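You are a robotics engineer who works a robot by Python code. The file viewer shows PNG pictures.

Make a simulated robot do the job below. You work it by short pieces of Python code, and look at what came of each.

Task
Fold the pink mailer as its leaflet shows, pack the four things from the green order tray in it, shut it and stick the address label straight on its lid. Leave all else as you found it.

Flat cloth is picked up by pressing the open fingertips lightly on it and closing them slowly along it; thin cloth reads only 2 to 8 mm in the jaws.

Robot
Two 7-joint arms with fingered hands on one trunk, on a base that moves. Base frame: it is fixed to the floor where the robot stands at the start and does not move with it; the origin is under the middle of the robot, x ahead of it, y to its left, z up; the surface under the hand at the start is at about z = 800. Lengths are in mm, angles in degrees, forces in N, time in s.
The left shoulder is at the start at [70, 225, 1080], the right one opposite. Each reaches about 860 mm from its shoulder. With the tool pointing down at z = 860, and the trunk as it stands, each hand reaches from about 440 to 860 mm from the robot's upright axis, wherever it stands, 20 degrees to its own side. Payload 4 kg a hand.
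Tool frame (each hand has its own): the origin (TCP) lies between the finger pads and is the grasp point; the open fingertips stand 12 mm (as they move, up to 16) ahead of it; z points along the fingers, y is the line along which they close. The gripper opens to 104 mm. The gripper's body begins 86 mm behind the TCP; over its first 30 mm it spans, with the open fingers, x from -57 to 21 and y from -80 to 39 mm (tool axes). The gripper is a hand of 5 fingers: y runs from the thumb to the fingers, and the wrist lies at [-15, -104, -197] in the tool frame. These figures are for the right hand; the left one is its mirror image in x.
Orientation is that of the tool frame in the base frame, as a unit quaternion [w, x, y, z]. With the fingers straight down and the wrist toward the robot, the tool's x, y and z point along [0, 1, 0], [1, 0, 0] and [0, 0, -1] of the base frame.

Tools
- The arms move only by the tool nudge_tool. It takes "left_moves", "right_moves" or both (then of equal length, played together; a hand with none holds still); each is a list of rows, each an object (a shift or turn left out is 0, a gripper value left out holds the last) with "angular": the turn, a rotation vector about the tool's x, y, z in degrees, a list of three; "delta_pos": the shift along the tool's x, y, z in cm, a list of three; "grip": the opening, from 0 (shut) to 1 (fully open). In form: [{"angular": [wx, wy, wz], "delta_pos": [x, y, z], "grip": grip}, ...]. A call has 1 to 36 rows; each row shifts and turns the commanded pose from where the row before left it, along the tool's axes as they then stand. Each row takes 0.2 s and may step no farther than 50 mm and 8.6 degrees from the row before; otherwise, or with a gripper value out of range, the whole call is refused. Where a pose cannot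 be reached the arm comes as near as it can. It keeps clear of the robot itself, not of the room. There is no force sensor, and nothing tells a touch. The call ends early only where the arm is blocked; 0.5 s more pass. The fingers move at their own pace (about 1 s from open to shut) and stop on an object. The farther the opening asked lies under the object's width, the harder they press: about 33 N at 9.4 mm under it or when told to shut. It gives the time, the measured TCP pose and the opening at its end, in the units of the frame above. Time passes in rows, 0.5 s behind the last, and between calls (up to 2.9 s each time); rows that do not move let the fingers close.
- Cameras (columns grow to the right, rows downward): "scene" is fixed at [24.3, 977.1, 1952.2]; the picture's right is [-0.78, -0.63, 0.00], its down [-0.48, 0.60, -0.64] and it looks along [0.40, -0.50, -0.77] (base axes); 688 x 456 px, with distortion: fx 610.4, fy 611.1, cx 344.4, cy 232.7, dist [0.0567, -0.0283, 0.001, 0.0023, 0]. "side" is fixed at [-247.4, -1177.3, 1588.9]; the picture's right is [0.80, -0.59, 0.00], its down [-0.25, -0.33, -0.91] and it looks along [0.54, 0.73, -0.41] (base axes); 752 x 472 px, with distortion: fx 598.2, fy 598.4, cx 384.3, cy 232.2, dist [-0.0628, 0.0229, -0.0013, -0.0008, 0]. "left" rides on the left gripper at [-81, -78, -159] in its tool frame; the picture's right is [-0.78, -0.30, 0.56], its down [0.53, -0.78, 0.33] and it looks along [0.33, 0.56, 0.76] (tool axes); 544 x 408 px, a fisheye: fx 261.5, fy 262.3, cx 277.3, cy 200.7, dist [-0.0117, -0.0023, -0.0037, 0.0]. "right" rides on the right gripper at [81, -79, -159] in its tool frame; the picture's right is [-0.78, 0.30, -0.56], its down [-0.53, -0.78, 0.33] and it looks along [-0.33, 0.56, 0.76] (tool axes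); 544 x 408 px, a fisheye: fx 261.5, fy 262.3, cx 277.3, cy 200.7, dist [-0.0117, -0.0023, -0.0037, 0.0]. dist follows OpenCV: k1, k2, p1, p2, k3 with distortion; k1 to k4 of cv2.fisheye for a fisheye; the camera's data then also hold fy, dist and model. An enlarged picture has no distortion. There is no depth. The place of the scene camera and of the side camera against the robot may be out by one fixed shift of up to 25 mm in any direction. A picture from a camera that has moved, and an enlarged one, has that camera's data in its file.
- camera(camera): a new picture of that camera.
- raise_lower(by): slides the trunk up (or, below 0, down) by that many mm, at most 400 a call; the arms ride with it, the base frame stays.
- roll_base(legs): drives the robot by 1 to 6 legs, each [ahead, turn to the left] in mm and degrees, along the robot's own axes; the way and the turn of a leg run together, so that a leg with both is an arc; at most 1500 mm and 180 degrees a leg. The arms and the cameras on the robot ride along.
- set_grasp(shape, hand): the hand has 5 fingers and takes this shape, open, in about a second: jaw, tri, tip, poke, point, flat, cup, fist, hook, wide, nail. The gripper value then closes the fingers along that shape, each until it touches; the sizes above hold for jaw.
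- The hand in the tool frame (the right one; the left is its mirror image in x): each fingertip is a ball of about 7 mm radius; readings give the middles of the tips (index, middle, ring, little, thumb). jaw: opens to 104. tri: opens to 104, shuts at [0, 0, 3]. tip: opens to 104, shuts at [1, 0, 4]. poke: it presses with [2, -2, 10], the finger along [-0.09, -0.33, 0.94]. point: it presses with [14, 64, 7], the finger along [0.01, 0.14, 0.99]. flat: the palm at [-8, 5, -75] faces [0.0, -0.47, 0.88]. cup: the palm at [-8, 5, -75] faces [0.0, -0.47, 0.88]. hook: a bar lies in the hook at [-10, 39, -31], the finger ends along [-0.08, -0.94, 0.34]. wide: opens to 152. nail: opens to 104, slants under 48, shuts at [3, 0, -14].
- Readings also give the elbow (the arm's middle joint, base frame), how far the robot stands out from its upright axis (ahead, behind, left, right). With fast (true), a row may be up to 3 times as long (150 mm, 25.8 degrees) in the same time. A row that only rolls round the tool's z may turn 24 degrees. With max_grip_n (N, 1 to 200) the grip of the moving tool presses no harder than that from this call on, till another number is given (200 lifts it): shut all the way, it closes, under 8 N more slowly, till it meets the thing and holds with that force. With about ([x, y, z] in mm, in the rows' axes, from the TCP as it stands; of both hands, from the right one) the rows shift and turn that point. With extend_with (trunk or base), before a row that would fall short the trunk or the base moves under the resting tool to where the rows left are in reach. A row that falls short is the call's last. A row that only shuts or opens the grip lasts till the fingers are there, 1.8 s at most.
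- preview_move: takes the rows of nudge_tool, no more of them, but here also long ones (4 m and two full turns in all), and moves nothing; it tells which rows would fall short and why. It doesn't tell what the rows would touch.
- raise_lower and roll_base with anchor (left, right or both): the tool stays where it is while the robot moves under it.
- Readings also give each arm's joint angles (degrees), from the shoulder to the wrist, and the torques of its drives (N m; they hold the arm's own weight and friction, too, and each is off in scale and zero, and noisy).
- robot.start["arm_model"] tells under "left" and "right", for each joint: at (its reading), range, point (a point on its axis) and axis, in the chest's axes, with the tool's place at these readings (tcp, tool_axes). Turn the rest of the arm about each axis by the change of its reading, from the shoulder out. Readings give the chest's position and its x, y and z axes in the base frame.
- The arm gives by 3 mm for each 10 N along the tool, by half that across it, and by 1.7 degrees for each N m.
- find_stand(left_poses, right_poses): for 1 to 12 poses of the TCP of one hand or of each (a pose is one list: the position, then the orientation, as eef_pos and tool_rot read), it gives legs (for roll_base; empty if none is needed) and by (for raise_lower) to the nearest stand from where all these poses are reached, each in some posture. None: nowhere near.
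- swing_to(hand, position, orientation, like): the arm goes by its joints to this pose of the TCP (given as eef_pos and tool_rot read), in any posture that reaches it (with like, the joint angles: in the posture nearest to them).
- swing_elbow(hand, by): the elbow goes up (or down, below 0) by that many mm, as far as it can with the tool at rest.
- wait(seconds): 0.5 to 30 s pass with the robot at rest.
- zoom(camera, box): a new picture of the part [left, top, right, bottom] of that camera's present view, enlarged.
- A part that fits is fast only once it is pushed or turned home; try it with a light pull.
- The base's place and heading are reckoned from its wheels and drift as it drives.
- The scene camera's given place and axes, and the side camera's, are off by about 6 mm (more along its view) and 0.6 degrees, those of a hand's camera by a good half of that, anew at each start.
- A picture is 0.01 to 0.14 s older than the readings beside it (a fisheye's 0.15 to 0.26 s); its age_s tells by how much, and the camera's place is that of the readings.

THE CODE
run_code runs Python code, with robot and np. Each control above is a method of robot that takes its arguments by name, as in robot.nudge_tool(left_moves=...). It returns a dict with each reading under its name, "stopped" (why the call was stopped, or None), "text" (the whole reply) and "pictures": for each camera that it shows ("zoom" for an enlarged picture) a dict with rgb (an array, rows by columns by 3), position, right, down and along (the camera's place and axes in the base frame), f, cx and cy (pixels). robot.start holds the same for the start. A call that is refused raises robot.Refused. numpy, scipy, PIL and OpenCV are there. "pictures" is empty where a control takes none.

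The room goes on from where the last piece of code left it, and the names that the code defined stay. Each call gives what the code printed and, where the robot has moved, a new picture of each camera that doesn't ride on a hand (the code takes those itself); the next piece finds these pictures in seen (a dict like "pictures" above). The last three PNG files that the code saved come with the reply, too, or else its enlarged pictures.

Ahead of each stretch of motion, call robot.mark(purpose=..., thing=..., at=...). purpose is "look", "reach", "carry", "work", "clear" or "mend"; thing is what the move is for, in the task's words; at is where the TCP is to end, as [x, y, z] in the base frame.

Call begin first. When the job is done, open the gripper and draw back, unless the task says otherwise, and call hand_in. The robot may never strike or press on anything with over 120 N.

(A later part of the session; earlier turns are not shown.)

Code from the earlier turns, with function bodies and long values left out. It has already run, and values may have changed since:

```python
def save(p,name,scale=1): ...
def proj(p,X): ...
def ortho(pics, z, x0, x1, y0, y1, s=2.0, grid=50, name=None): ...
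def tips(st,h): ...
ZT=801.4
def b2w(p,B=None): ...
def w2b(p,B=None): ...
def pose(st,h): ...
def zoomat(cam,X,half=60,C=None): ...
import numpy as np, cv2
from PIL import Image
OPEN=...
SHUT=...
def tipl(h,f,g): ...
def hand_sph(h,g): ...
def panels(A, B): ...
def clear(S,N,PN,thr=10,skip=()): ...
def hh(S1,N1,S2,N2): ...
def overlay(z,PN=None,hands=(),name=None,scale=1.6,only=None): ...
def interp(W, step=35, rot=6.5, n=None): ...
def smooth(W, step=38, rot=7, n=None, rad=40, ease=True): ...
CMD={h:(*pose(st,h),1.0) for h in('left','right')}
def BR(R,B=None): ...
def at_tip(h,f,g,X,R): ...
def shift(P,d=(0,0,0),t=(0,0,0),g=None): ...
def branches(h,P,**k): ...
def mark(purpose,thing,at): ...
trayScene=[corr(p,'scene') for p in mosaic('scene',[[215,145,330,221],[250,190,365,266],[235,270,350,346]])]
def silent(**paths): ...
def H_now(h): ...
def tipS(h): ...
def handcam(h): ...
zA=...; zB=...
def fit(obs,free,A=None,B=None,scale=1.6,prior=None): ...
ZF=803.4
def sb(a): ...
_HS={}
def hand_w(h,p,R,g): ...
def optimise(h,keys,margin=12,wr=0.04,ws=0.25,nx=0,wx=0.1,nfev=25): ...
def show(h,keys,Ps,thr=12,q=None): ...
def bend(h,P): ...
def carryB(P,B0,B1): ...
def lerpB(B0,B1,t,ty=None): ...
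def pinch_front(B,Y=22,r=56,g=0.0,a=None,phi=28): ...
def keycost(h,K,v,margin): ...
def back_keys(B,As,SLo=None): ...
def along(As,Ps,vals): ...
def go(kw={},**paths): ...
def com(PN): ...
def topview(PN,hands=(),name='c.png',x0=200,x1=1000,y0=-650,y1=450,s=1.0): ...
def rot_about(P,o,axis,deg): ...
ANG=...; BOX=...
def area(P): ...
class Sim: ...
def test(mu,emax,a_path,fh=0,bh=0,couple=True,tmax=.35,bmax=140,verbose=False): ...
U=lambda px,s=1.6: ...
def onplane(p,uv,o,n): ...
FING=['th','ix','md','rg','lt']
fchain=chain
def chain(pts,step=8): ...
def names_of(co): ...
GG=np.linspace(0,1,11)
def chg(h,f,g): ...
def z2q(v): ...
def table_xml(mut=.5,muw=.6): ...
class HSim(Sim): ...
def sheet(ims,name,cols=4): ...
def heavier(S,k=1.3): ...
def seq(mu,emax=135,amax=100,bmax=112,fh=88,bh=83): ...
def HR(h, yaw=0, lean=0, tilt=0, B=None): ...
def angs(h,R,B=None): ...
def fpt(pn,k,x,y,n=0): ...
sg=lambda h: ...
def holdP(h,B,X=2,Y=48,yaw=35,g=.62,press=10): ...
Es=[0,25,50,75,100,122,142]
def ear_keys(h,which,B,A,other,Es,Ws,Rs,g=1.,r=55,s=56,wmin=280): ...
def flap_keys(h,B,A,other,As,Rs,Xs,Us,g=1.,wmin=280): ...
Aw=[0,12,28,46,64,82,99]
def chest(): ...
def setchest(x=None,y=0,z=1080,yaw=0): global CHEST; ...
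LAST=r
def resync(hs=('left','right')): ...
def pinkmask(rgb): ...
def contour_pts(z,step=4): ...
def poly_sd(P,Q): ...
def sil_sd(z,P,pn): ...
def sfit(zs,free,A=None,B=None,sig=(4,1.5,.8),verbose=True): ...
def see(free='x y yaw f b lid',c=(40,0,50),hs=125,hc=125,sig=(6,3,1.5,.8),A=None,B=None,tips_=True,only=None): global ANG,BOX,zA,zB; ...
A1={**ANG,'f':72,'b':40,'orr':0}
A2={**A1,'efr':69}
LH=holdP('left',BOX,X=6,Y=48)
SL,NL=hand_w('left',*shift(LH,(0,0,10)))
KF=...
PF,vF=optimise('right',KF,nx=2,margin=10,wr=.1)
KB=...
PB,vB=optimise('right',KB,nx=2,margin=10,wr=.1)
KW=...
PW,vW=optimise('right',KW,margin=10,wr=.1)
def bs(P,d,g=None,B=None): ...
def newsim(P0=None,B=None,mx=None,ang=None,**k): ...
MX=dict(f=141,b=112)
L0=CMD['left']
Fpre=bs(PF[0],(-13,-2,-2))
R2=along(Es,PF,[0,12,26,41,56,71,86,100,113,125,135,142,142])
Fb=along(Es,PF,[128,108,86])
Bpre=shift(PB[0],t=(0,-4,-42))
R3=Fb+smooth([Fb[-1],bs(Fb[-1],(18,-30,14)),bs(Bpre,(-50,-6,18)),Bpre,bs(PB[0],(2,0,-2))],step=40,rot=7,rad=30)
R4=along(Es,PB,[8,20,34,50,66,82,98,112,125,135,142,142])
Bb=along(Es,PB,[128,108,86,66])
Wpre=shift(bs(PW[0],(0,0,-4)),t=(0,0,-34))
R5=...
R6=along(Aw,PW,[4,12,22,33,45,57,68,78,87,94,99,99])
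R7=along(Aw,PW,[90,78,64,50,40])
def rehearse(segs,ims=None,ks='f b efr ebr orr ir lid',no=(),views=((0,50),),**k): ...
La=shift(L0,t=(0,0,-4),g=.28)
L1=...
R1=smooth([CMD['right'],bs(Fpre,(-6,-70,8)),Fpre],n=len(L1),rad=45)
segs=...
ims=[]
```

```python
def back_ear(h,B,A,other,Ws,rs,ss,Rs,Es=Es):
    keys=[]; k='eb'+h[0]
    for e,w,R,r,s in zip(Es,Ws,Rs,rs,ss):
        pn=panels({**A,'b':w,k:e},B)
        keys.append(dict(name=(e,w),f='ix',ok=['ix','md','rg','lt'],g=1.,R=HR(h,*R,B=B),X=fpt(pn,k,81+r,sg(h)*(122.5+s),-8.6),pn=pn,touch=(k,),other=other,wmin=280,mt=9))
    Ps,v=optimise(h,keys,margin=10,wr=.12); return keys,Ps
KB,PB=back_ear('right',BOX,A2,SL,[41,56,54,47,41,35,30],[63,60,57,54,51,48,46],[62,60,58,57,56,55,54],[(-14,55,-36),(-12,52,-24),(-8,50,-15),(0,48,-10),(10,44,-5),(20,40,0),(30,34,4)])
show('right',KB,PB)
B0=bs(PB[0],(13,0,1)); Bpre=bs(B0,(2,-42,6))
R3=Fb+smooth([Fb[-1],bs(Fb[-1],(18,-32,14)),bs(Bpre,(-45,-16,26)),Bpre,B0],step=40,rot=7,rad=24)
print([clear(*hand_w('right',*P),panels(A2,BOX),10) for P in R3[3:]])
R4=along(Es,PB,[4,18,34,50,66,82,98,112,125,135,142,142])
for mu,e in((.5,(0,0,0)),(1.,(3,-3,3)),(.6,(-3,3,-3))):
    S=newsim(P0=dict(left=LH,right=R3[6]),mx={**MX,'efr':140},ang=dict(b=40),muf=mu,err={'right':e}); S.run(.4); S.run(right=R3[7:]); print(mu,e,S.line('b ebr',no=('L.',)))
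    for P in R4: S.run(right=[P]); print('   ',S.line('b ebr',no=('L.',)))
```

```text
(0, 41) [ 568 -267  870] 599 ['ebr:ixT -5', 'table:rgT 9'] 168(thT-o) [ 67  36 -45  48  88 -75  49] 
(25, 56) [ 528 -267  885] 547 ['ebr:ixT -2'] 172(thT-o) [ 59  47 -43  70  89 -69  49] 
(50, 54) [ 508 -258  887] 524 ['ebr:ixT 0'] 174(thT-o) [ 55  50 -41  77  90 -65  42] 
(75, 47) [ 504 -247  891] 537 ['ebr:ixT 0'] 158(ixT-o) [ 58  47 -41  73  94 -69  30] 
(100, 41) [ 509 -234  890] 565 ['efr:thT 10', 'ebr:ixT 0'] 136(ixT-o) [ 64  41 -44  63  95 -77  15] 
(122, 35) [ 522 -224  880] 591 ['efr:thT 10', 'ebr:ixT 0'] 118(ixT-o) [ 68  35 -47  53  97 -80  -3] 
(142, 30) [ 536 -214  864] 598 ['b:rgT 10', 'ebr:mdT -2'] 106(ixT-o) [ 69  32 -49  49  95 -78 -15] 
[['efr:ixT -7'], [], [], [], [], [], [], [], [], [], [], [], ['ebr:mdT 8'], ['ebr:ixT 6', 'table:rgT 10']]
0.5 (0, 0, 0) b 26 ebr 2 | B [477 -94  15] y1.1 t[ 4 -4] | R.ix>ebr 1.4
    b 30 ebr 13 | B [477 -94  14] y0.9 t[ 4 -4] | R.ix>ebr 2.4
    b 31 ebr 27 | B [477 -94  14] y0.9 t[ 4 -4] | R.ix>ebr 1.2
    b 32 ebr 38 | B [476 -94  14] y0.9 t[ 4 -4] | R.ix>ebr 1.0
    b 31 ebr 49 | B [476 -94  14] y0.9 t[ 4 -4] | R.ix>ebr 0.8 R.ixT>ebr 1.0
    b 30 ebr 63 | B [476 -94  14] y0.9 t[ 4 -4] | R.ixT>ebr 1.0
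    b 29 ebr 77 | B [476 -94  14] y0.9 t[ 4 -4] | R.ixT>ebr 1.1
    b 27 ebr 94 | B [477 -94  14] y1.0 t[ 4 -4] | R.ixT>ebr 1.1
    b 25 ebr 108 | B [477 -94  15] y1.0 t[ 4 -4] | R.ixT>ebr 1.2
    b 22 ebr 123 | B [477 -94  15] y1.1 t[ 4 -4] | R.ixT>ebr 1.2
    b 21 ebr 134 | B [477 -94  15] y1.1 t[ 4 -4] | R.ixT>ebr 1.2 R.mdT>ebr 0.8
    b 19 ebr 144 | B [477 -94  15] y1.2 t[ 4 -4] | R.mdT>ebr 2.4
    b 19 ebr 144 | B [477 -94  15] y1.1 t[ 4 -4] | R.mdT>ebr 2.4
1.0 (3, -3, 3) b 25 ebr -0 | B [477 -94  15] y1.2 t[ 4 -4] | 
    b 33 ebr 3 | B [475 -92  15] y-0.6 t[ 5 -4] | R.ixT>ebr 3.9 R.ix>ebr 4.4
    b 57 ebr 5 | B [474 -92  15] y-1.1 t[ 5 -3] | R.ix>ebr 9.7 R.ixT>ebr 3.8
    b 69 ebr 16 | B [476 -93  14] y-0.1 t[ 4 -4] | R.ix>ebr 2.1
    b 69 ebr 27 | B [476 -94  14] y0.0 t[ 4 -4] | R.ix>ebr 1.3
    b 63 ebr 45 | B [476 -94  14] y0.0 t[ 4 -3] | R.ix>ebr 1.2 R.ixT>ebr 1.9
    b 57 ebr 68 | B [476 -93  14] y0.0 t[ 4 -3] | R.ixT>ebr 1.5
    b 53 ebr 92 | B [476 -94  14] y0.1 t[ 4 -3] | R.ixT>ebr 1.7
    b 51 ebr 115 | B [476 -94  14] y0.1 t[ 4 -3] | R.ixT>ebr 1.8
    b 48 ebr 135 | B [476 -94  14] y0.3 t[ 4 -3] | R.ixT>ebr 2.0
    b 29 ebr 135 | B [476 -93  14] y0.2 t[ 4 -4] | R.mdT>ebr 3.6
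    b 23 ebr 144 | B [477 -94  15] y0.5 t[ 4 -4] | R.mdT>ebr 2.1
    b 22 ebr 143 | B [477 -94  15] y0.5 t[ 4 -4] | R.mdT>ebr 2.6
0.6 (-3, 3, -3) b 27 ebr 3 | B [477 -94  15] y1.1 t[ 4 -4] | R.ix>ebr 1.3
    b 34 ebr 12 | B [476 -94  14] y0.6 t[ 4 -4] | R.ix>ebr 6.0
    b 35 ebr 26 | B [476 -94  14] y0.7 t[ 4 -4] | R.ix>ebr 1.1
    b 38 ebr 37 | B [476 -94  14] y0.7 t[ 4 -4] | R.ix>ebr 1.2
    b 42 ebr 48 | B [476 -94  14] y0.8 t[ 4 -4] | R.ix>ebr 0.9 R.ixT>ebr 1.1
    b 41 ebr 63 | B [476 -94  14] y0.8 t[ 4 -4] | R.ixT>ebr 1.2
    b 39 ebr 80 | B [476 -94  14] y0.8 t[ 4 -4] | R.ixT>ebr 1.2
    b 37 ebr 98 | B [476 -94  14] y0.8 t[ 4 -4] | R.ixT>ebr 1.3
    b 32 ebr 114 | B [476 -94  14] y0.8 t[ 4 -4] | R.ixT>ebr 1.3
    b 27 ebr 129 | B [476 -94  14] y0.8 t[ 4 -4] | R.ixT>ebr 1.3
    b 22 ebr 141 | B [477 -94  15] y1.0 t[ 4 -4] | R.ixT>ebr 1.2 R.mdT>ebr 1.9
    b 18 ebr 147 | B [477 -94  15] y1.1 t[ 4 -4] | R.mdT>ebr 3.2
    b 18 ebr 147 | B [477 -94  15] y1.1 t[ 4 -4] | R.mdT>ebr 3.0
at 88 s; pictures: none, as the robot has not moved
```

```python
KB,PB=back_ear('right',BOX,A2,SL,[41,55,54,47,40,33,27],[61,59,57,55,52,50,48],[68,64,60,57,56,55,54],[(-16,55,-36),(-14,52,-24),(-10,50,-15),(-3,48,-10),(6,44,-5),(14,40,0),(22,34,4)])
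show('right',KB,PB)
B0=bs(PB[0],(12,0,0)); Bpre=bs(B0,(2,-38,6))
Fb=along(Es,PF,[128,108,86,66])
R3=Fb+smooth([Fb[-1],bs(Fb[-1],(14,-34,16)),bs(Bpre,(-45,-16,26)),Bpre,B0],step=42,rot=7.5,rad=24)
R4=along(Es,PB,[4,18,34,50,66,82,98,112,125,135,141,141])
Bb=along(Es,PB,[128,108,86,64])
R5=Bb+smooth([Bb[-1],bs(Bb[-1],(-25,-45,14)),bs(Wpre,(15,-14,55)),bs(Wpre,(0,-4,4)),bs(PW[0],(0,0,-4))],step=42,rot=7.5,rad=22)
Aw2=[0,12,28,46,64,82,99,108]; PW2=PW+[rot_about(PW[-1],b2w([0,-125.5,1.5]),BR(np.eye(3))@[-1,0,0],9)]; PW2[-1]=(PW2[-1][0]+(PW2[-1][1]-PW[-1][1])@tipl('right','ix',1.),PW[-1][1],1.)
R6=along(Aw2,PW2,[4,12,22,33,45,57,69,80,90,98,104,107,107]); R7=along(Aw2,PW2,[96,82,68,54,42])
segs=[('1',dict(left=L1,right=R1)),('2',dict(right=R2)),('3',dict(right=R3)),('4',dict(right=R4)),('5',dict(right=R5)),('6',dict(right=R6)),('7',dict(right=R7))]
for mu,muf,e in((.5,.6,(0,0,0)),(.7,.9,(3,-3,3)),(.5,.5,(-3,3,-3)),(.4,.4,(3,3,-3))):
    print(mu,muf,e); rehearse(segs,no=('L.',),mu=mu,muf=muf,err={'right':e})
print(silent(left=L1,right=R1)); print(silent(right=R1+R2))
```

```text
(0, 41) [ 569 -270  870] 599 ['ebr:ixT -5', 'table:rgT 9'] 169(thT-o) [ 68  36 -47  49  87 -76  53] 
(25, 55) [ 528 -267  886] 539 ['ebr:ixT -2'] 169(thT-o) [ 60  48 -45  72  87 -68  55] 
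(50, 54) [ 507 -255  888] 506 ['efr:thT 12', 'ebr:ixT 0'] 166(thT-o) [ 55  52 -43  83  86 -61  51] 
(75, 47) [ 503 -240  890] 507 ['efr:thT 10', 'ebr:ixT 0'] 158(ixT-o) [ 55  50 -43  83  88 -61  42] 
(100, 40) [ 508 -224  886] 519 ['efr:thT 10', 'ebr:ixT 0'] 137(ixT-o) [ 57  47 -43  79  89 -63  30] 
(122, 33) [ 520 -212  874] 538 ['efr:thT 12', 'ebr:ixT 0'] 119(ixT-o) [ 57  43 -43  73  91 -63  14] 
(142, 27) [ 534 -204  857] 556 ['b:rgT 12', 'ebr:mdT -1'] 108(ixT-o) [ 59  38 -43  67  91 -64   0] 
0.5 0.6 (0, 0, 0)
  1 f 71 b 40 efr -0 ebr -0 orr 0 ir -0 lid -3 | B [480 -93   0] y1.1 t[0 0] |  {}
  2 f 59 b 40 efr 143 ebr -0 orr 0 ir -0 lid -3 | B [480 -93   0] y1.1 t[0 0] | R.ixT>efr 1.5 {'efr': 143}
  3 f 72 b 40 efr 73 ebr -0 orr 0 ir -0 lid -3 | B [480 -93   0] y1.1 t[0 0] | R.ixT>efr 1.0 {'efr': 143}
  4 f 72 b 29 efr 73 ebr 141 orr 0 ir -0 lid -3 | B [480 -93   0] y1.1 t[0 0] | R.ix>ebr 2.8 R.ixT>ebr 1.5 R.mdT>ebr 1.7 {'efr': 143, 'ebr': 142}
  5 f 72 b 40 efr 73 ebr 72 orr 0 ir -0 lid -3 | B [480 -93   0] y1.1 t[0 0] | R.mdT>ebr 1.5 R.ixT>ebr 1.0 {'efr': 143, 'ebr': 142}
  6 f 70 b 39 efr 109 ebr 105 orr 97 ir 15 lid -3 | B [480 -93   0] y1.1 t[0 0] | R.ix>ir 0.4 R.ixT>ir 2.0 {'efr': 143, 'ebr': 142, 'orr': 96}
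  7 f 72 b 40 efr 73 ebr 72 orr 46 ir -0 lid -3 | B [480 -93   0] y1.1 t[0 0] | R.ixT>ir 2.1 {'efr': 143, 'ebr': 142, 'orr': 96}
0.7 0.9 (3, -3, 3)
  1 f 71 b 40 efr -0 ebr -0 orr 0 ir -0 lid -3 | B [480 -93   0] y1.1 t[0 0] |  {}
  2 f 64 b 40 efr 141 ebr -0 orr 0 ir -0 lid -3 | B [480 -93   0] y1.1 t[0 0] | R.ixT>efr 1.1 {'efr': 142}
  3 f 72 b 40 efr 72 ebr -0 orr 0 ir -0 lid -3 | B [480 -93   0] y1.1 t[0 0] | R.ixT>efr 1.1 {'efr': 142}
  4 f 72 b 33 efr 72 ebr 140 orr 0 ir -0 lid -3 | B [480 -93   0] y1.1 t[0 0] | R.ixT>ebr 1.4 R.mdT>ebr 2.4 {'efr': 142, 'ebr': 142}
  5 f 72 b 40 efr 72 ebr 72 orr 0 ir 0 lid -3 | B [480 -93   0] y1.1 t[0 0] | R.mdT>ebr 1.6 R.ixT>ebr 1.0 R.ixT>ir 8.0 R.ix>ir 0.2 {'efr': 142, 'ebr': 142}
  6 f 69 b 39 efr 107 ebr 103 orr 96 ir 13 lid -3 | B [480 -93   0] y1.1 t[0 0] | R.ix>ir 0.4 R.ixT>ir 1.7 {'efr': 142, 'ebr': 142, 'orr': 96}
  7 f 72 b 40 efr 72 ebr 72 orr 46 ir -0 lid -3 | B [480 -93   0] y1.1 t[0 0] | R.ixT>ir 1.8 {'efr': 142, 'ebr': 142, 'orr': 96}
0.5 0.5 (-3, 3, -3)
  1 f 71 b 40 efr -0 ebr -0 orr 0 ir -0 lid -3 | B [480 -93   0] y1.1 t[0 0] |  {}
  2 f 56 b 40 efr 146 ebr -0 orr 0 ir -0 lid -3 | B [480 -93   0] y1.1 t[0 0] | R.ixT>efr 1.7 {'efr': 146}
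  3 f 72 b 40 efr 74 ebr -0 orr 0 ir -0 lid -3 | B [480 -93   0] y1.1 t[0 0] | R.ixT>efr 1.2 {'efr': 146}
  4 f 72 b 26 efr 74 ebr 143 orr 0 ir -0 lid -3 | B [480 -93   0] y1.1 t[0 0] | R.ix>ebr 1.1 R.ixT>ebr 1.7 R.mdT>ebr 1.9 {'efr': 146, 'ebr': 143}
  5 f 72 b 40 efr 74 ebr 73 orr 0 ir -0 lid -3 | B [480 -93   0] y1.1 t[0 0] | R.mdT>ebr 1.4 R.ixT>ebr 0.9 {'efr': 146, 'ebr': 143}
  6 f 70 b 39 efr 111 ebr 106 orr 98 ir 16 lid -3 | B [480 -93   0] y1.1 t[0 0] | R.ix>ir 0.4 R.ixT>ir 2.2 {'efr': 146, 'ebr': 143, 'orr': 97}
  7 f 72 b 40 efr 74 ebr 73 orr 46 ir -0 lid -3 | B [480 -93   0] y1.1 t[0 0] | R.ixT>ir 2.7 {'efr': 146, 'ebr': 143, 'orr': 97}
0.4 0.4 (3, 3, -3)
  1 f 71 b 40 efr -0 ebr -0 orr 0 ir -0 lid -3 | B [480 -93   0] y1.1 t[0 0] |  {}
  2 f 59 b 40 efr 144 ebr -0 orr 0 ir -0 lid -3 | B [480 -93   0] y1.1 t[0 0] | R.ixT>efr 1.4 {'efr': 144}
  3 f 72 b 40 efr 73 ebr -0 orr 0 ir -0 lid -3 | B [480 -93   0] y1.1 t[0 0] | R.ixT>efr 1.0 {'efr': 144}
  4 f 72 b 23 efr 73 ebr 143 orr 0 ir -0 lid -3 | B [480 -93   0] y1.1 t[0 0] | R.ix>ebr 1.3 R.ixT>ebr 1.6 R.mdT>ebr 1.8 {'efr': 144, 'ebr': 143}
  5 f 72 b 40 efr 73 ebr 73 orr 0 ir -0 lid -3 | B [480 -93   0] y1.1 t[0 0] | R.mdT>ebr 1.4 R.ixT>ebr 1.1 {'efr': 144, 'ebr': 143}
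  6 f 68 b 38 efr 111 ebr 106 orr 98 ir 16 lid -3 | B [480 -93   0] y1.1 t[0 0] | R.ix>ir 0.4 R.ixT>ir 2.2 {'efr': 144, 'ebr': 143, 'orr': 98}
  7 f 72 b 40 efr 73 ebr 73 orr 46 ir -0 lid -4 | B [480 -93   0] y1.1 t[0 0] | R.ixT>ir 2.1 {'efr': 144, 'ebr': 143, 'orr': 98}
every row is in reach
every row is in reach
at 88 s; pictures: scene, side
```

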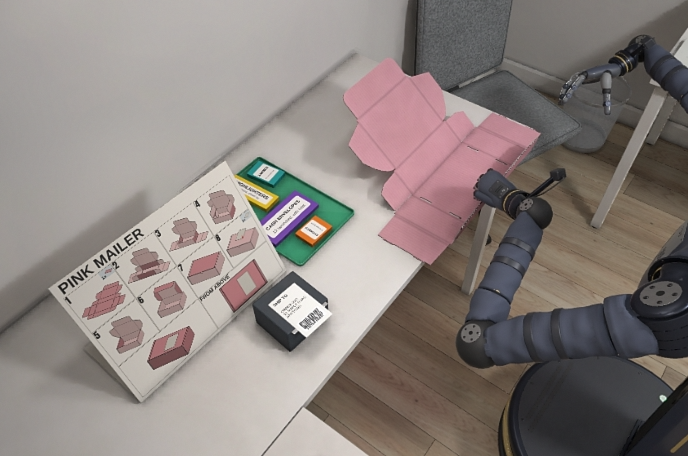

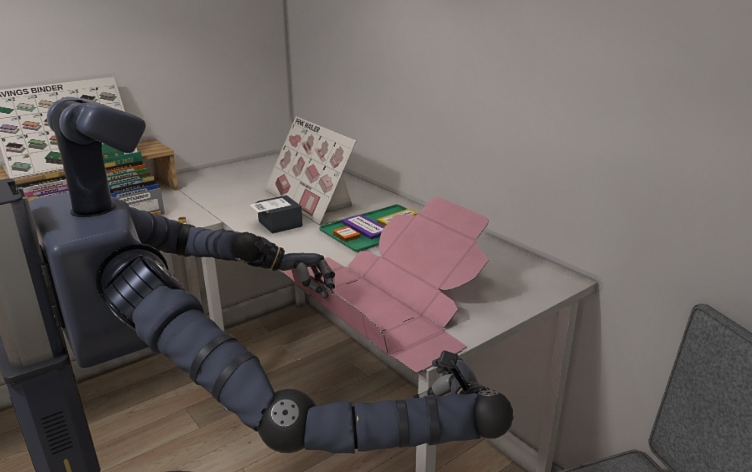

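```python
mark('reach','pink mailer: hold its floor, reach the front right ear',R1[-1][0])
r=go(left=[La]+L1,right=[R1[0]]+R1)
see('x y yaw b lid',A={'f':72})
```

```text
t 93.3 rows 18 chest [-133.9, 0.2, 1078.4]
left at [484.2 -46.1 812.1] err [-0.1 -2.4  8.5] rot err [-0.5 -0.7  0.3] open 69.4 q [ 74.  16. -80.  82.  52. -60.  36.] elbow [252. 299. 990.]
right at [ 311.5 -272.   827.2] err [ 0.1 -0.  -0.4] rot err [0.3 0.1 0.4] open 101.6 q [-32.  51.  15. 130.  52. -23.  42.] elbow [-157. -484.  894.]
{'x': 543.2, 'y': -87.7, 'yaw': -2.4, 'b': 36.9, 'lid': -1.2} inl 0.52 outside 17
at 93 s; pictures: scene, side, a.png, b.png
```

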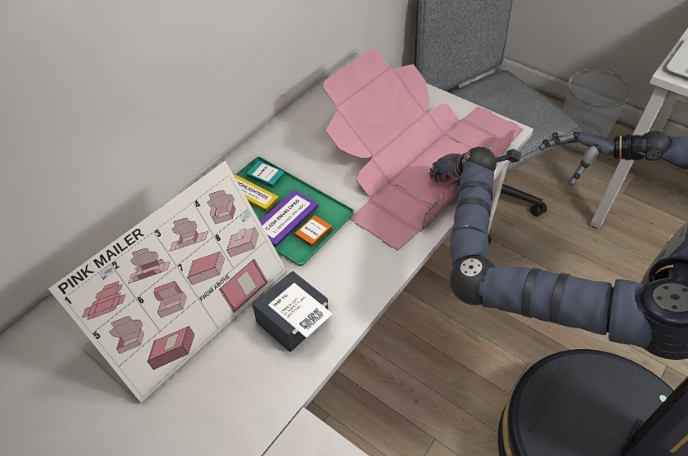

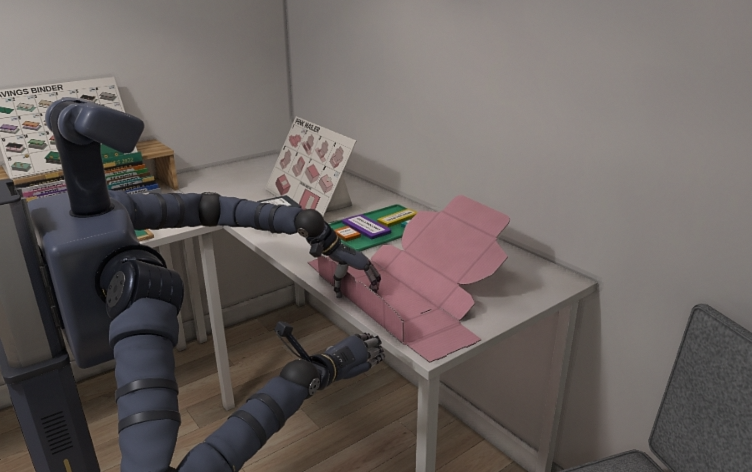

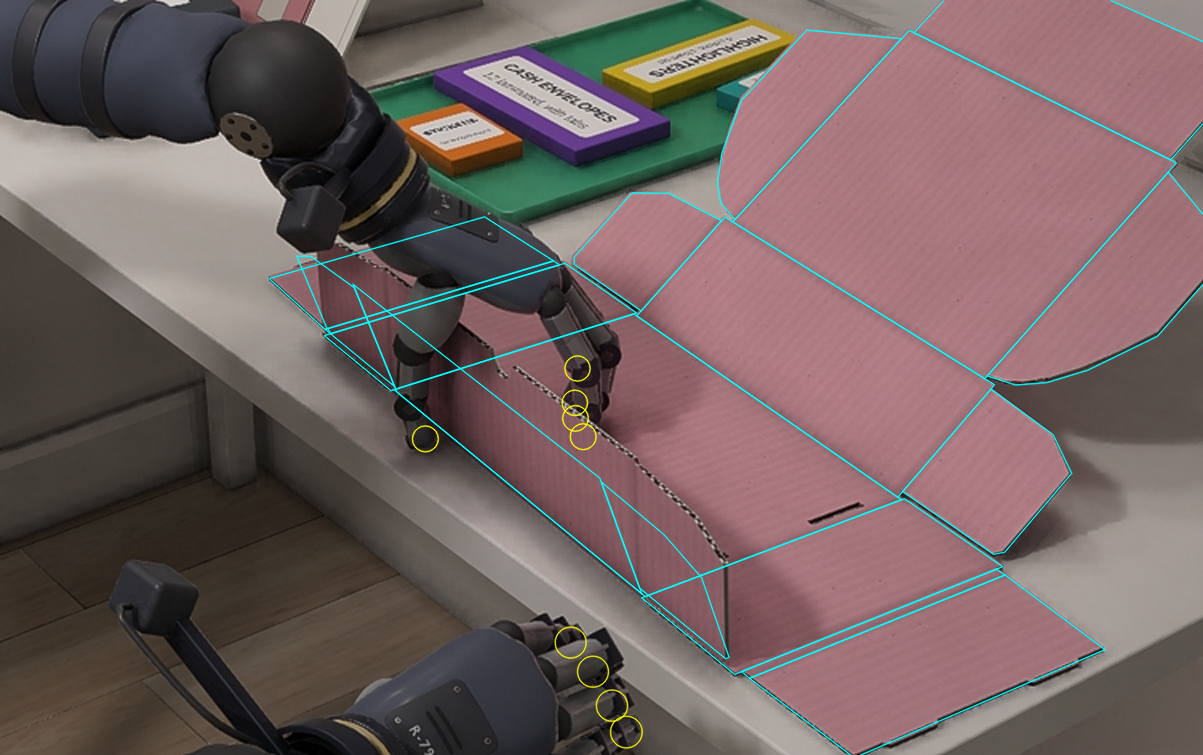

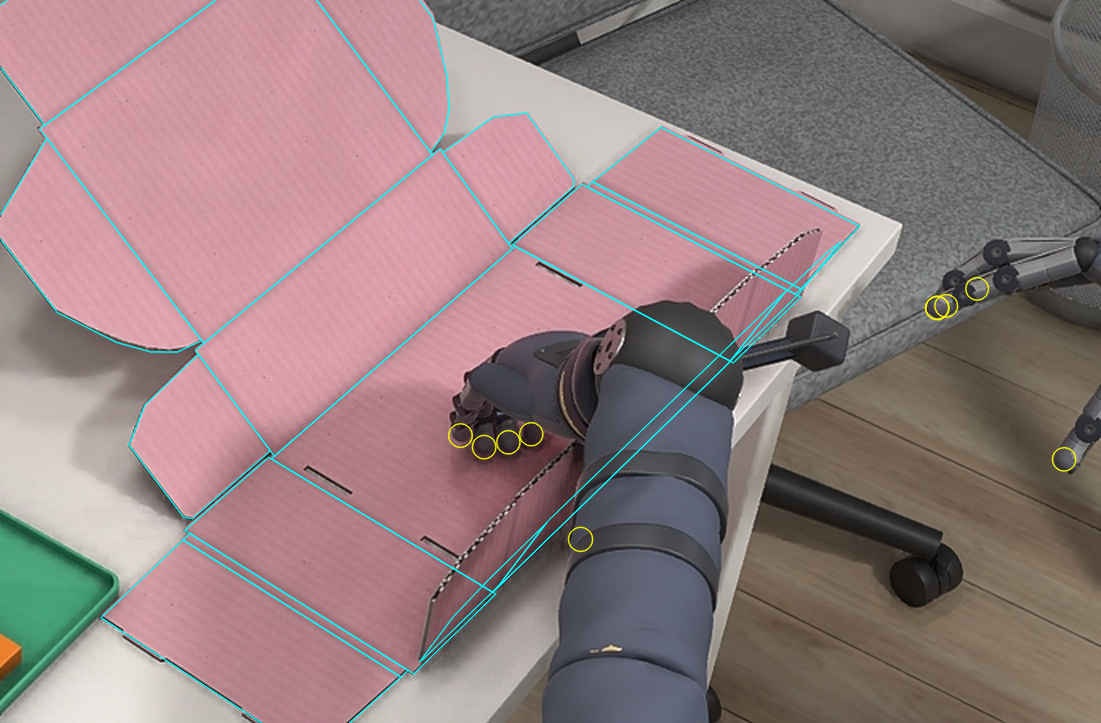

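```python
za=zoomat('scene',[640,185,805],22); save(za,'a.png',1.2)
pts=[(632,168),(967,174),(963,392),(627,385)]
zs=zoomat('scene',[790,280,810],85); im=np.array(Image.fromarray(zs['rgb']).resize((1100,724)))
old=ortho([trayScene] if isinstance(trayScene,dict) else trayScene,812,600,1000,140,420,s=2); new=ortho([zs],812,600,1000,140,420,s=2)
Image.fromarray(np.hstack([old,new])).save('b.png')
ANG,BOX=fit([(zA,'efr',(0,0),(0,0))][:0]+[],[],) if False else (ANG,BOX)
for f in (86,90,94):
    pn=panels({**ANG,'f':f},BOX); print(f,(proj(zA,fpt(pn,'efr',-142,-200))[0]*1.6).round(),(proj(zB,fpt(pn,'efl',-142,200))[0]*1.6).round(),clear(H_now('left'),hand_w('left',*CMD['left'])[1] if False else hand_w('left',*pose(LAST,'left'),min(1,LAST['left_gripper_width']/104))[1],pn,10))
print(w2b(tips(LAST,'left')).round(), LAST['left_fingertips'])
```

```text
86 [727. 562.] [431. 599.] ['base:mdT -2', 'f:th -15', 'table:thT -1']
90 [734. 559.] [425. 595.] ['base:mdT -2', 'f:th -10', 'table:thT -1']
94 [741. 556.] [418. 592.] ['base:mdT -2', 'f:th -5', 'table:thT -1']
[[-28.  13.   8.]
 [-22.  29.  10.]
 [-14.  42.  11.]
 [ -4.  55.  24.]
 [-97.  62.   6.]] [[-5.6, 41.7, 4.0], [11.1, 38.2, 2.0], [26.8, 38.4, 1.2], [42.6, 41.0, -11.4], [1.0, -43.5, 3.4]]
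at 93 s; pictures: a.png, b.png
```

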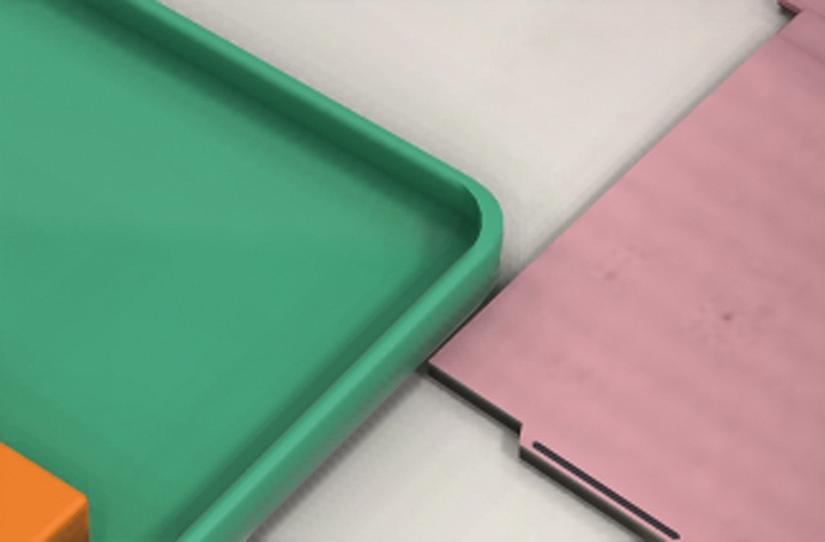

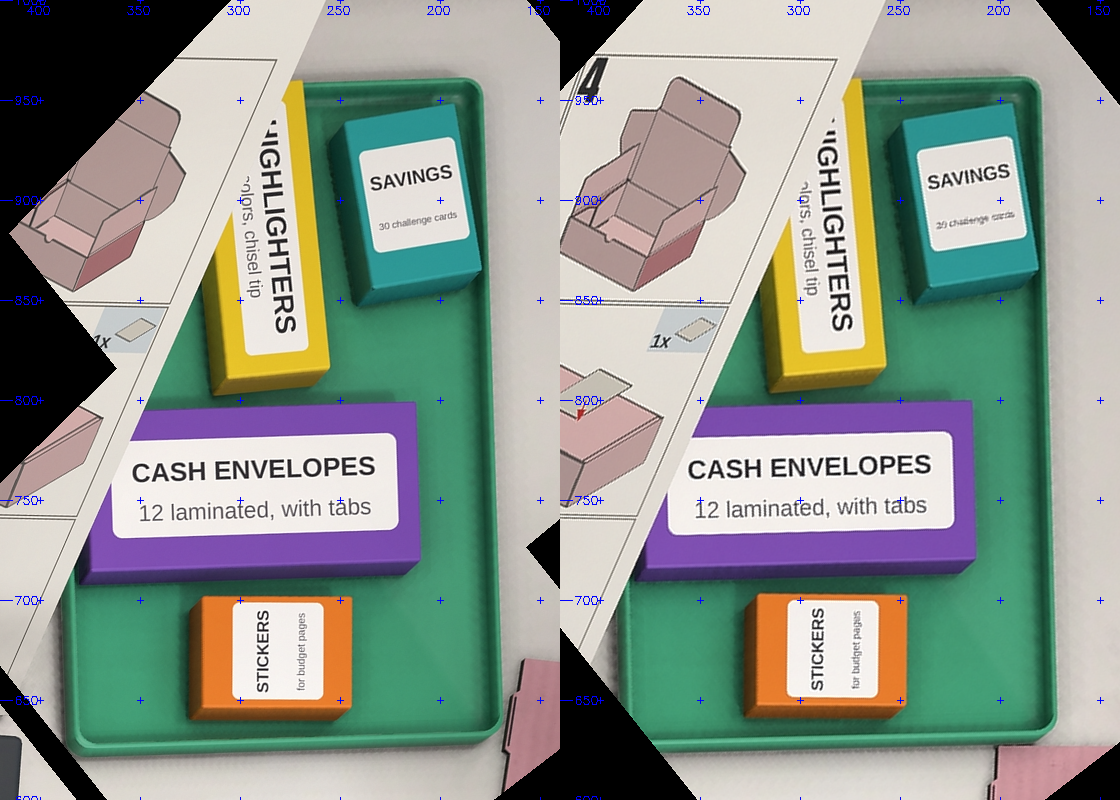

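```python
ANG['f']=87
za=zoomat('side',b2w([-75,45,55]),36); overlay(za,panels(ANG,BOX),[H_now('left')[:16]],'a.png',only=['f']); save(za,'b.png',1.6)
hc=handcam('left'); save(hc,'c.png',2)
```

```text
at 93 s; pictures: a.png, b.png, c.png
```

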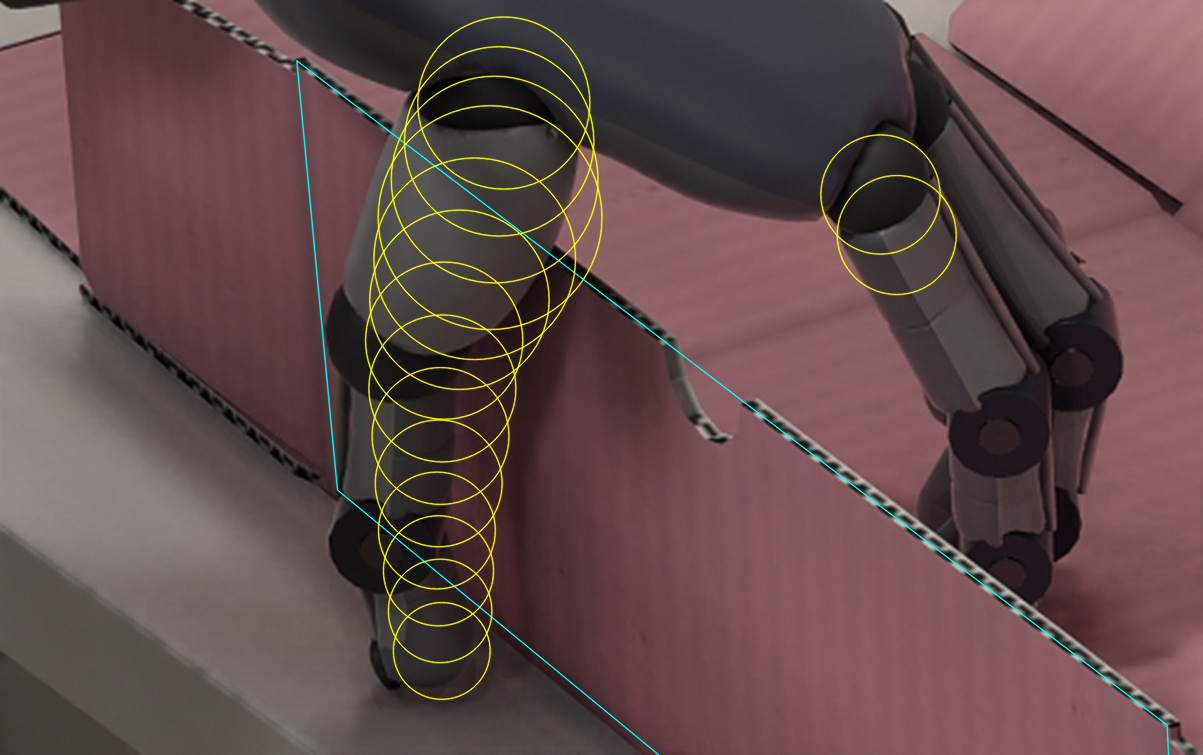

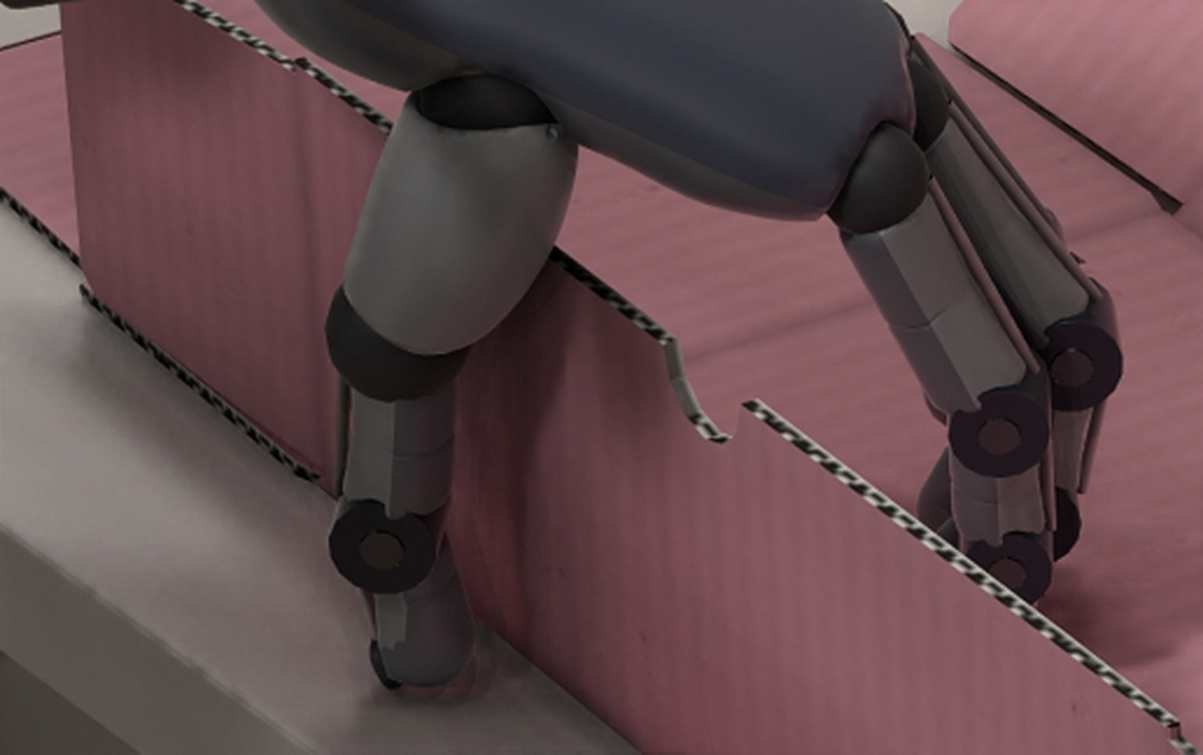

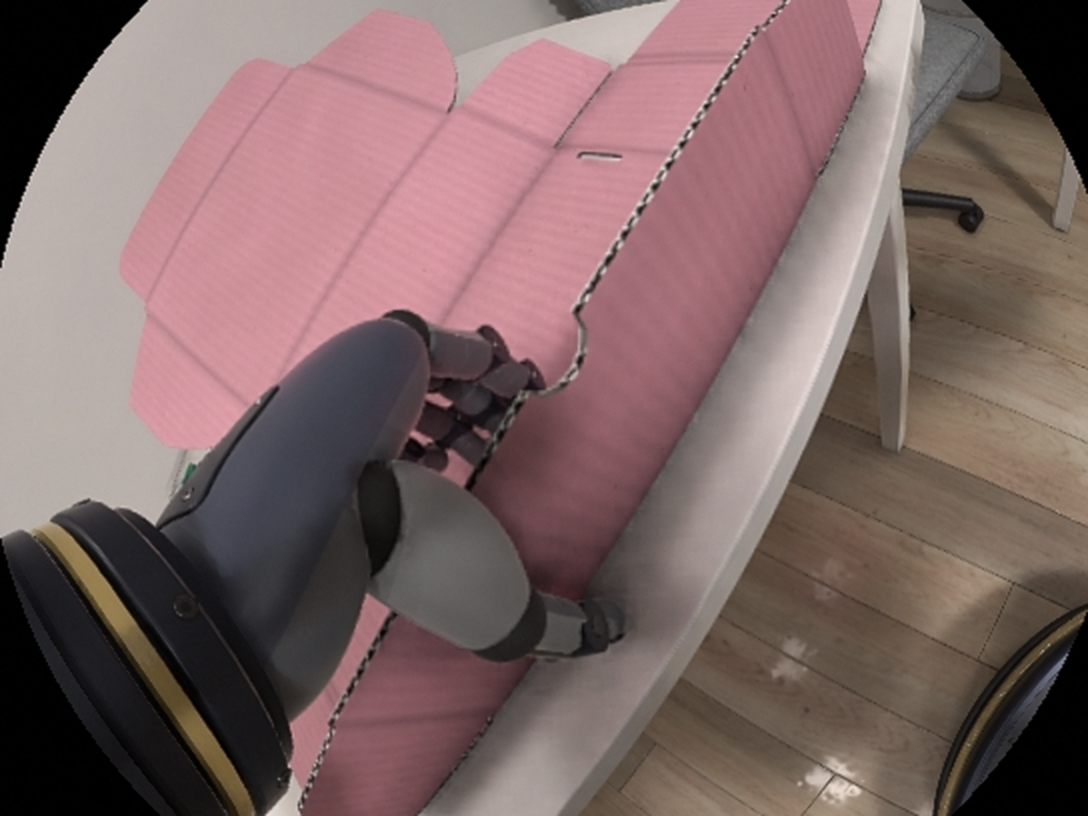

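```python
print(OPEN['th'],SHUT['th'])
_hs0=hand_sph
def hand_sph(h,g):
    S,N=_hs0(h,g); S=S.copy()
    for i,n in enumerate(N):
        if n in('th','thT'): S[i,1]-=np.interp(S[i,2],[-92,-73,-53,-14,2],[0,4,7,7,0])*np.interp(g,[0,.3,.7,1],[.3,.8,1,.6])
    return S,N
_HS.clear(); CH={h:{f:np.array([fchain(h,g)[f] for g in GG]) for f in FING} for h in('left','right')}
def strad(h,B,X=-19,Y=45,yaw=14,g=1.,press=11,up=0):
    R=HR(h,yaw,2,0,B); P=at_tip(h,'md',g,b2w([X,sg(h)*Y,0],B),R); low=min((P[0]+R@tipl(h,f,g))[2] for f in('ix','md','rg'))
    return shift(P,(0,0,ZF+7-low-press+up))
BT=dict(c=np.array([476.,-86,ZT]),yaw=1.2)
def dragpath(Y):
    a=strad('left',BOX,-30,Y*.7,26,.67,0,5); b=strad('left',BOX,-70,Y,6,.67,0,5); c=strad('left',BT,-77.5,Y,5,.67,0,5)
    return [shift(CMD['left'],(0,0,10))]+smooth([shift(CMD['left'],(0,0,14)),a,b],n=4,ease=False)+interp([b,c],n=5)+[c]
for Y in(35,50,65):
    Lp=dragpath(Y); S=newsim(P0=dict(left=shift(CMD['left'],(0,0,10))),ang=dict(f=87,b=38)); S.run(.3); S.run(left=Lp); print(Y,S.line('f b'))
```

```text
[(0, -27, -92, 13), (0, -32, -73, 17), (0, -44, -53, 12), (0, -53, -20, 9), (0, -60, 2, 7.5)] [(0, -27, -92, 13), (0, -27, -72, 17), (0, -28, -50, 12), (0, -20, -17, 9), (0, -8, 3, 7.5)]
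35 f 71 b 42 | B [474 -86   0] y2.2 t[0 0] | L.th>f 1.0 L.mdT>base 0.4 L.ixT>f 2.1
50 f 71 b 42 | B [474 -82   0] y3.5 t[0 0] | L.th>f 1.0 L.mdT>base 0.7 L.ixT>f 2.3
65 f 71 b 42 | B [475 -77   0] y3.7 t[0 0] | L.th>f 1.0 L.mdT>base 0.9 L.ixT>f 1.6
at 93 s; pictures: none, as the robot has not moved
```

```python
Lp=dragpath(28); BT=dict(c=np.array([475.,-87,ZT]),yaw=1.5)
LH=strad('left',BT)
Lp=Lp+smooth([Lp[-1],shift(LH,(0,0,20))],n=3)+[shift(LH,(0,0,8)),LH,LH]
Rp=interp([CMD['right'],shift(CMD['right'],(-9,3,0))],n=3)
S=newsim(P0=dict(left=shift(CMD['left'],(0,0,10)),right=CMD['right']),ang=dict(f=87,b=38)); S.run(.3); S.run(left=Lp,right=Rp); print(S.line('f b'),hh(*hand_w('left',*LH),*hand_w('right',*PF[-1])))
print(silent(left=Lp,right=Rp))
mark('mend','pink mailer: draw it back to the table edge and hold it',LH[0])
r=go(left=Lp,right=Rp)
see('x y yaw b lid',A={'f':74},B=BT)
```

```text
f 77 b 40 | B [474 -87   0] y1.3 t[0 0] | L.th>f 2.7 L.mdT>base 16.5 L.ixT>f 1.6 109(ix-ixT)
every row is in reach
t 97.2 rows 17 chest [-134.0, 0.4, 1078.5]
left at [395.8 -39.4 812.7] err [0.9 0.9 8.9] rot err [-0.  -1.4  0.3] open 100.2 q [ 71.  18. -82. 104.  37. -82.  73.] elbow [243. 312. 982.]
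right at [ 301.7 -268.9  828.6] err [-0.7  0.1  1. ] rot err [0.3 0.1 0.4] open 101.6 q [-35.  50.  17. 132.  52. -23.  41.] elbow [-166. -481.  899.]
{'x': 474.9, 'y': -85.9, 'yaw': 0.7, 'b': 36.0, 'lid': -1.7} inl 0.55 outside 34
at 97 s; pictures: scene, side, a.png, b.png
```

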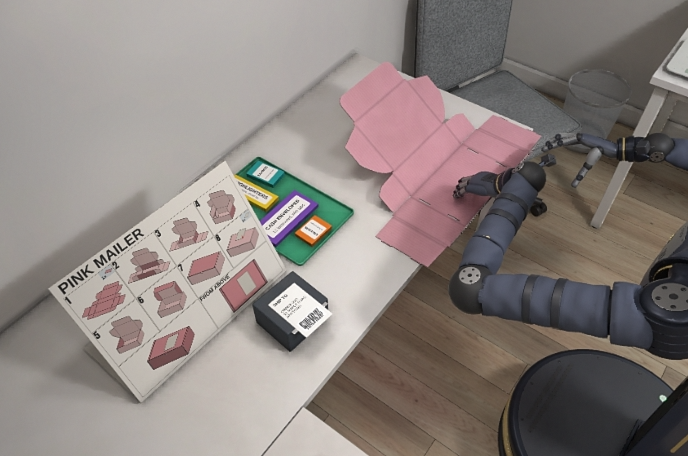

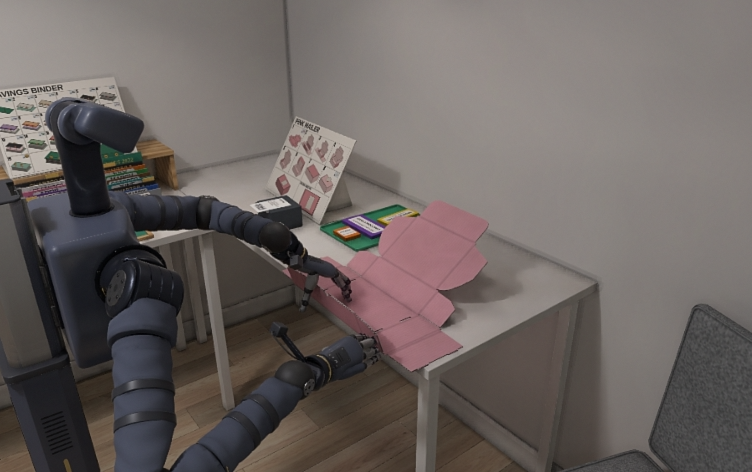

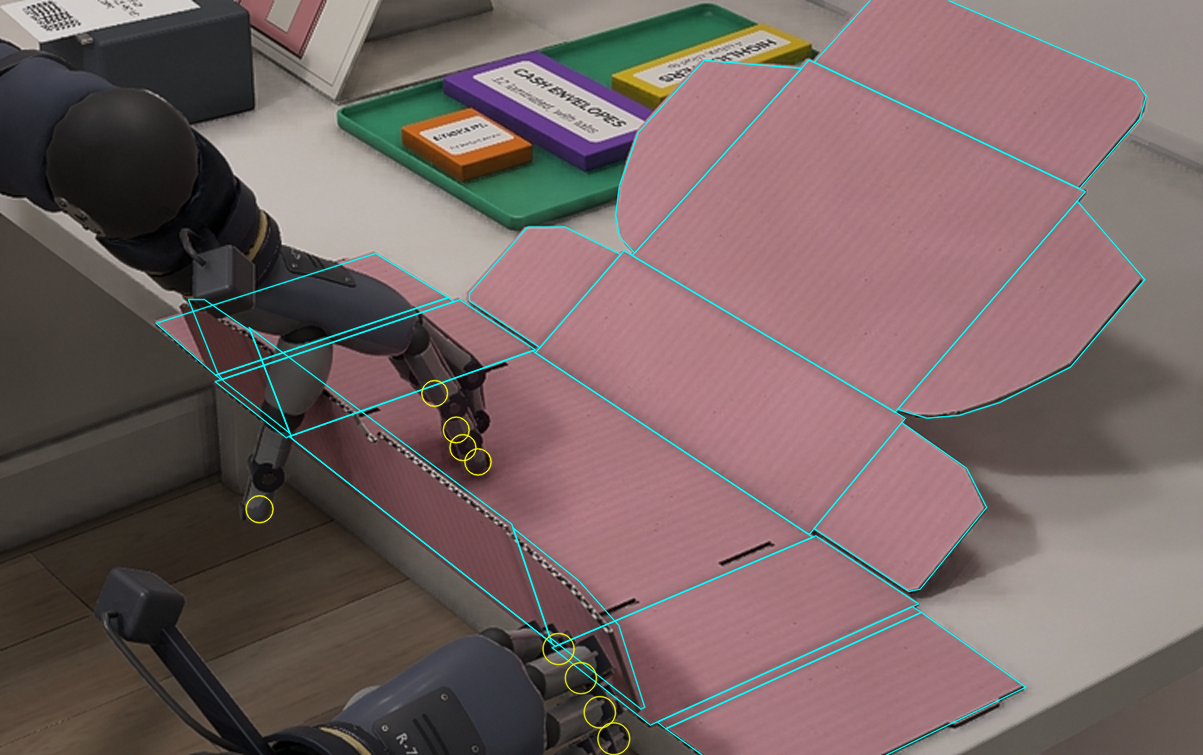

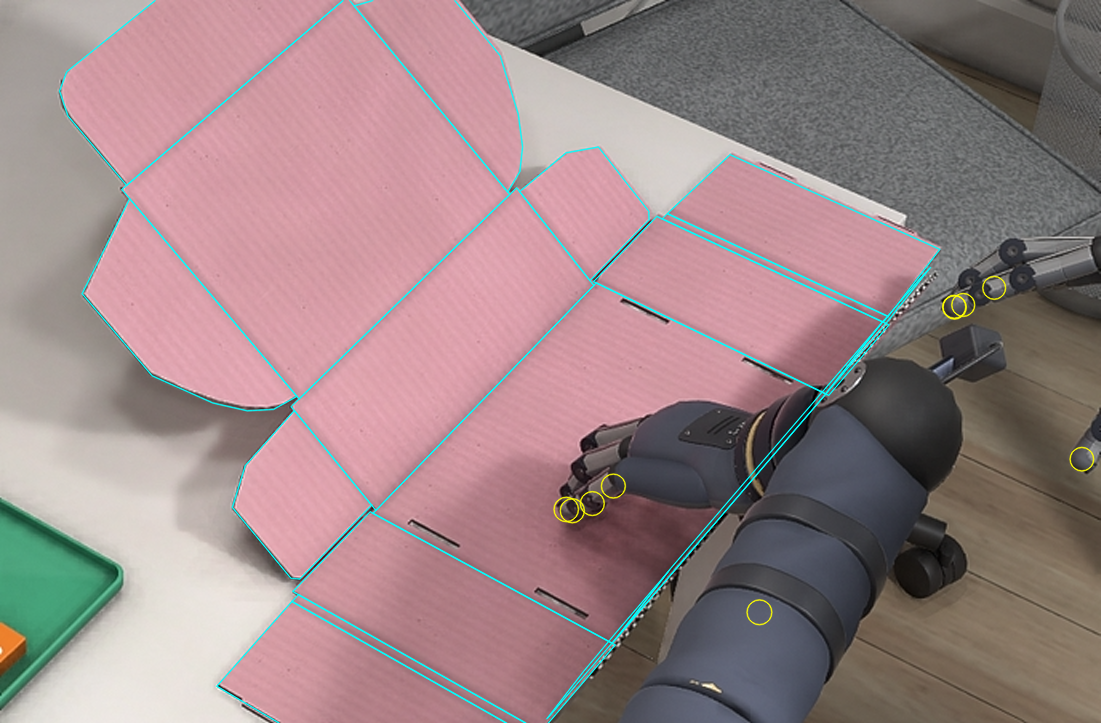

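```python
ANG['f']=70.5; A1={**ANG,'orr':0}; A2={**A1,'efr':70}
SL,NL=hand_w('left',*shift(LH,(0,0,9)))
KF=ear_keys('right','f',BOX,A1,SL,Es,[72,86,84,77,71,69,68],[(-12,45,22),(-4,45,15),(4,45,12),(12,42,10),(20,38,10),(28,33,10),(34,28,10)])
PF,vF=optimise('right',KF,nx=2,margin=10,wr=.1); show('right',KF,PF)
R2=[bs(PF[0],(-8,0,0))]+along(Es,PF,[0,12,26,41,56,71,86,100,113,125,134,140])
S=newsim(P0=dict(left=shift(LH,(0,0,11)),right=CMD['right']),ang=dict(f=71,b=38),mx=dict(f=139,b=107)); S.run(left=[LH]*3); S.run(right=R2); S.run(.4); print(S.line())
print(silent(right=R2))
mark('work','pink mailer: fold the front right ear in',R2[-1][0])
r=go(right=R2)
za=zoomat('side',b2w([-60,-90,50]),55); zb=zoomat('scene',b2w([-60,-90,50]),50); pn=panels({**ANG,'efr':140,'f':68},BOX); overlay(za,pn,[tipS('right')],'a.png'); overlay(zb,pn,[tipS('right')],'b.png')
```

```text
(0, 72) [ 318 -261  829] 304 ['efr:ixT 0'] 181(cam-o) [-28  48  13 131  51 -26  41] 
(25, 86) [ 352 -266  842] 349 ['efr:ixT 0'] 177(cam-o) [-15  66   2 121  73 -25  36] 
(50, 84) [ 372 -261  847] 384 ['efr:ixT 0'] 179(cam-o) [  1  67  -9 114  92 -32  20] 
(75, 77) [ 379 -248  856] 397 ['efr:ixT 0'] 160(ixT-o) [ 13  64 -15 111  92 -43  16] 
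(100, 71) [ 379 -230  861] 395 ['efr:ixT 0'] 136(ixT-o) [ 19  61 -18 111  89 -49  14] 
(122, 69) [ 375 -215  860] 391 ['efr:ixT 0'] 115(ixT-o) [ 24  59 -21 112  87 -52  10] 
(142, 68) [ 367 -203  856] 381 ['efr:ixT 0'] 99(ixT-o) [ 25  59 -23 114  84 -54   8] 
f 75 b 38 efr 145 ebr -0 orr 0 br -0 ir -0 lid -3 | B [475 -86   0] y0.7 t[0 0] | L.th>f 28.6 L.mdT>base 16.6 R.ixT>efr 1.7
every row is in reach
t 100.3 rows 13 chest [-133.3, -0.2, 1080.6]
left at [399.1 -38.2 812.4] err [4.2 2.1 8.6] rot err [-0.1 -2.2  0.1] open 101.7 q [ 71.  18. -82. 104.  36. -81.  73.] elbow [242. 310. 980.]
right at [ 368.1 -204.6  857.6] err [ 0.  -0.8  0.7] rot err [-0.1  0.2 -0.1] open 103.0 q [ 26.  60. -25. 114.  85. -52.   8.] elbow [  31. -510.  935.]
at 100 s; pictures: scene, side, a.png, b.png
```

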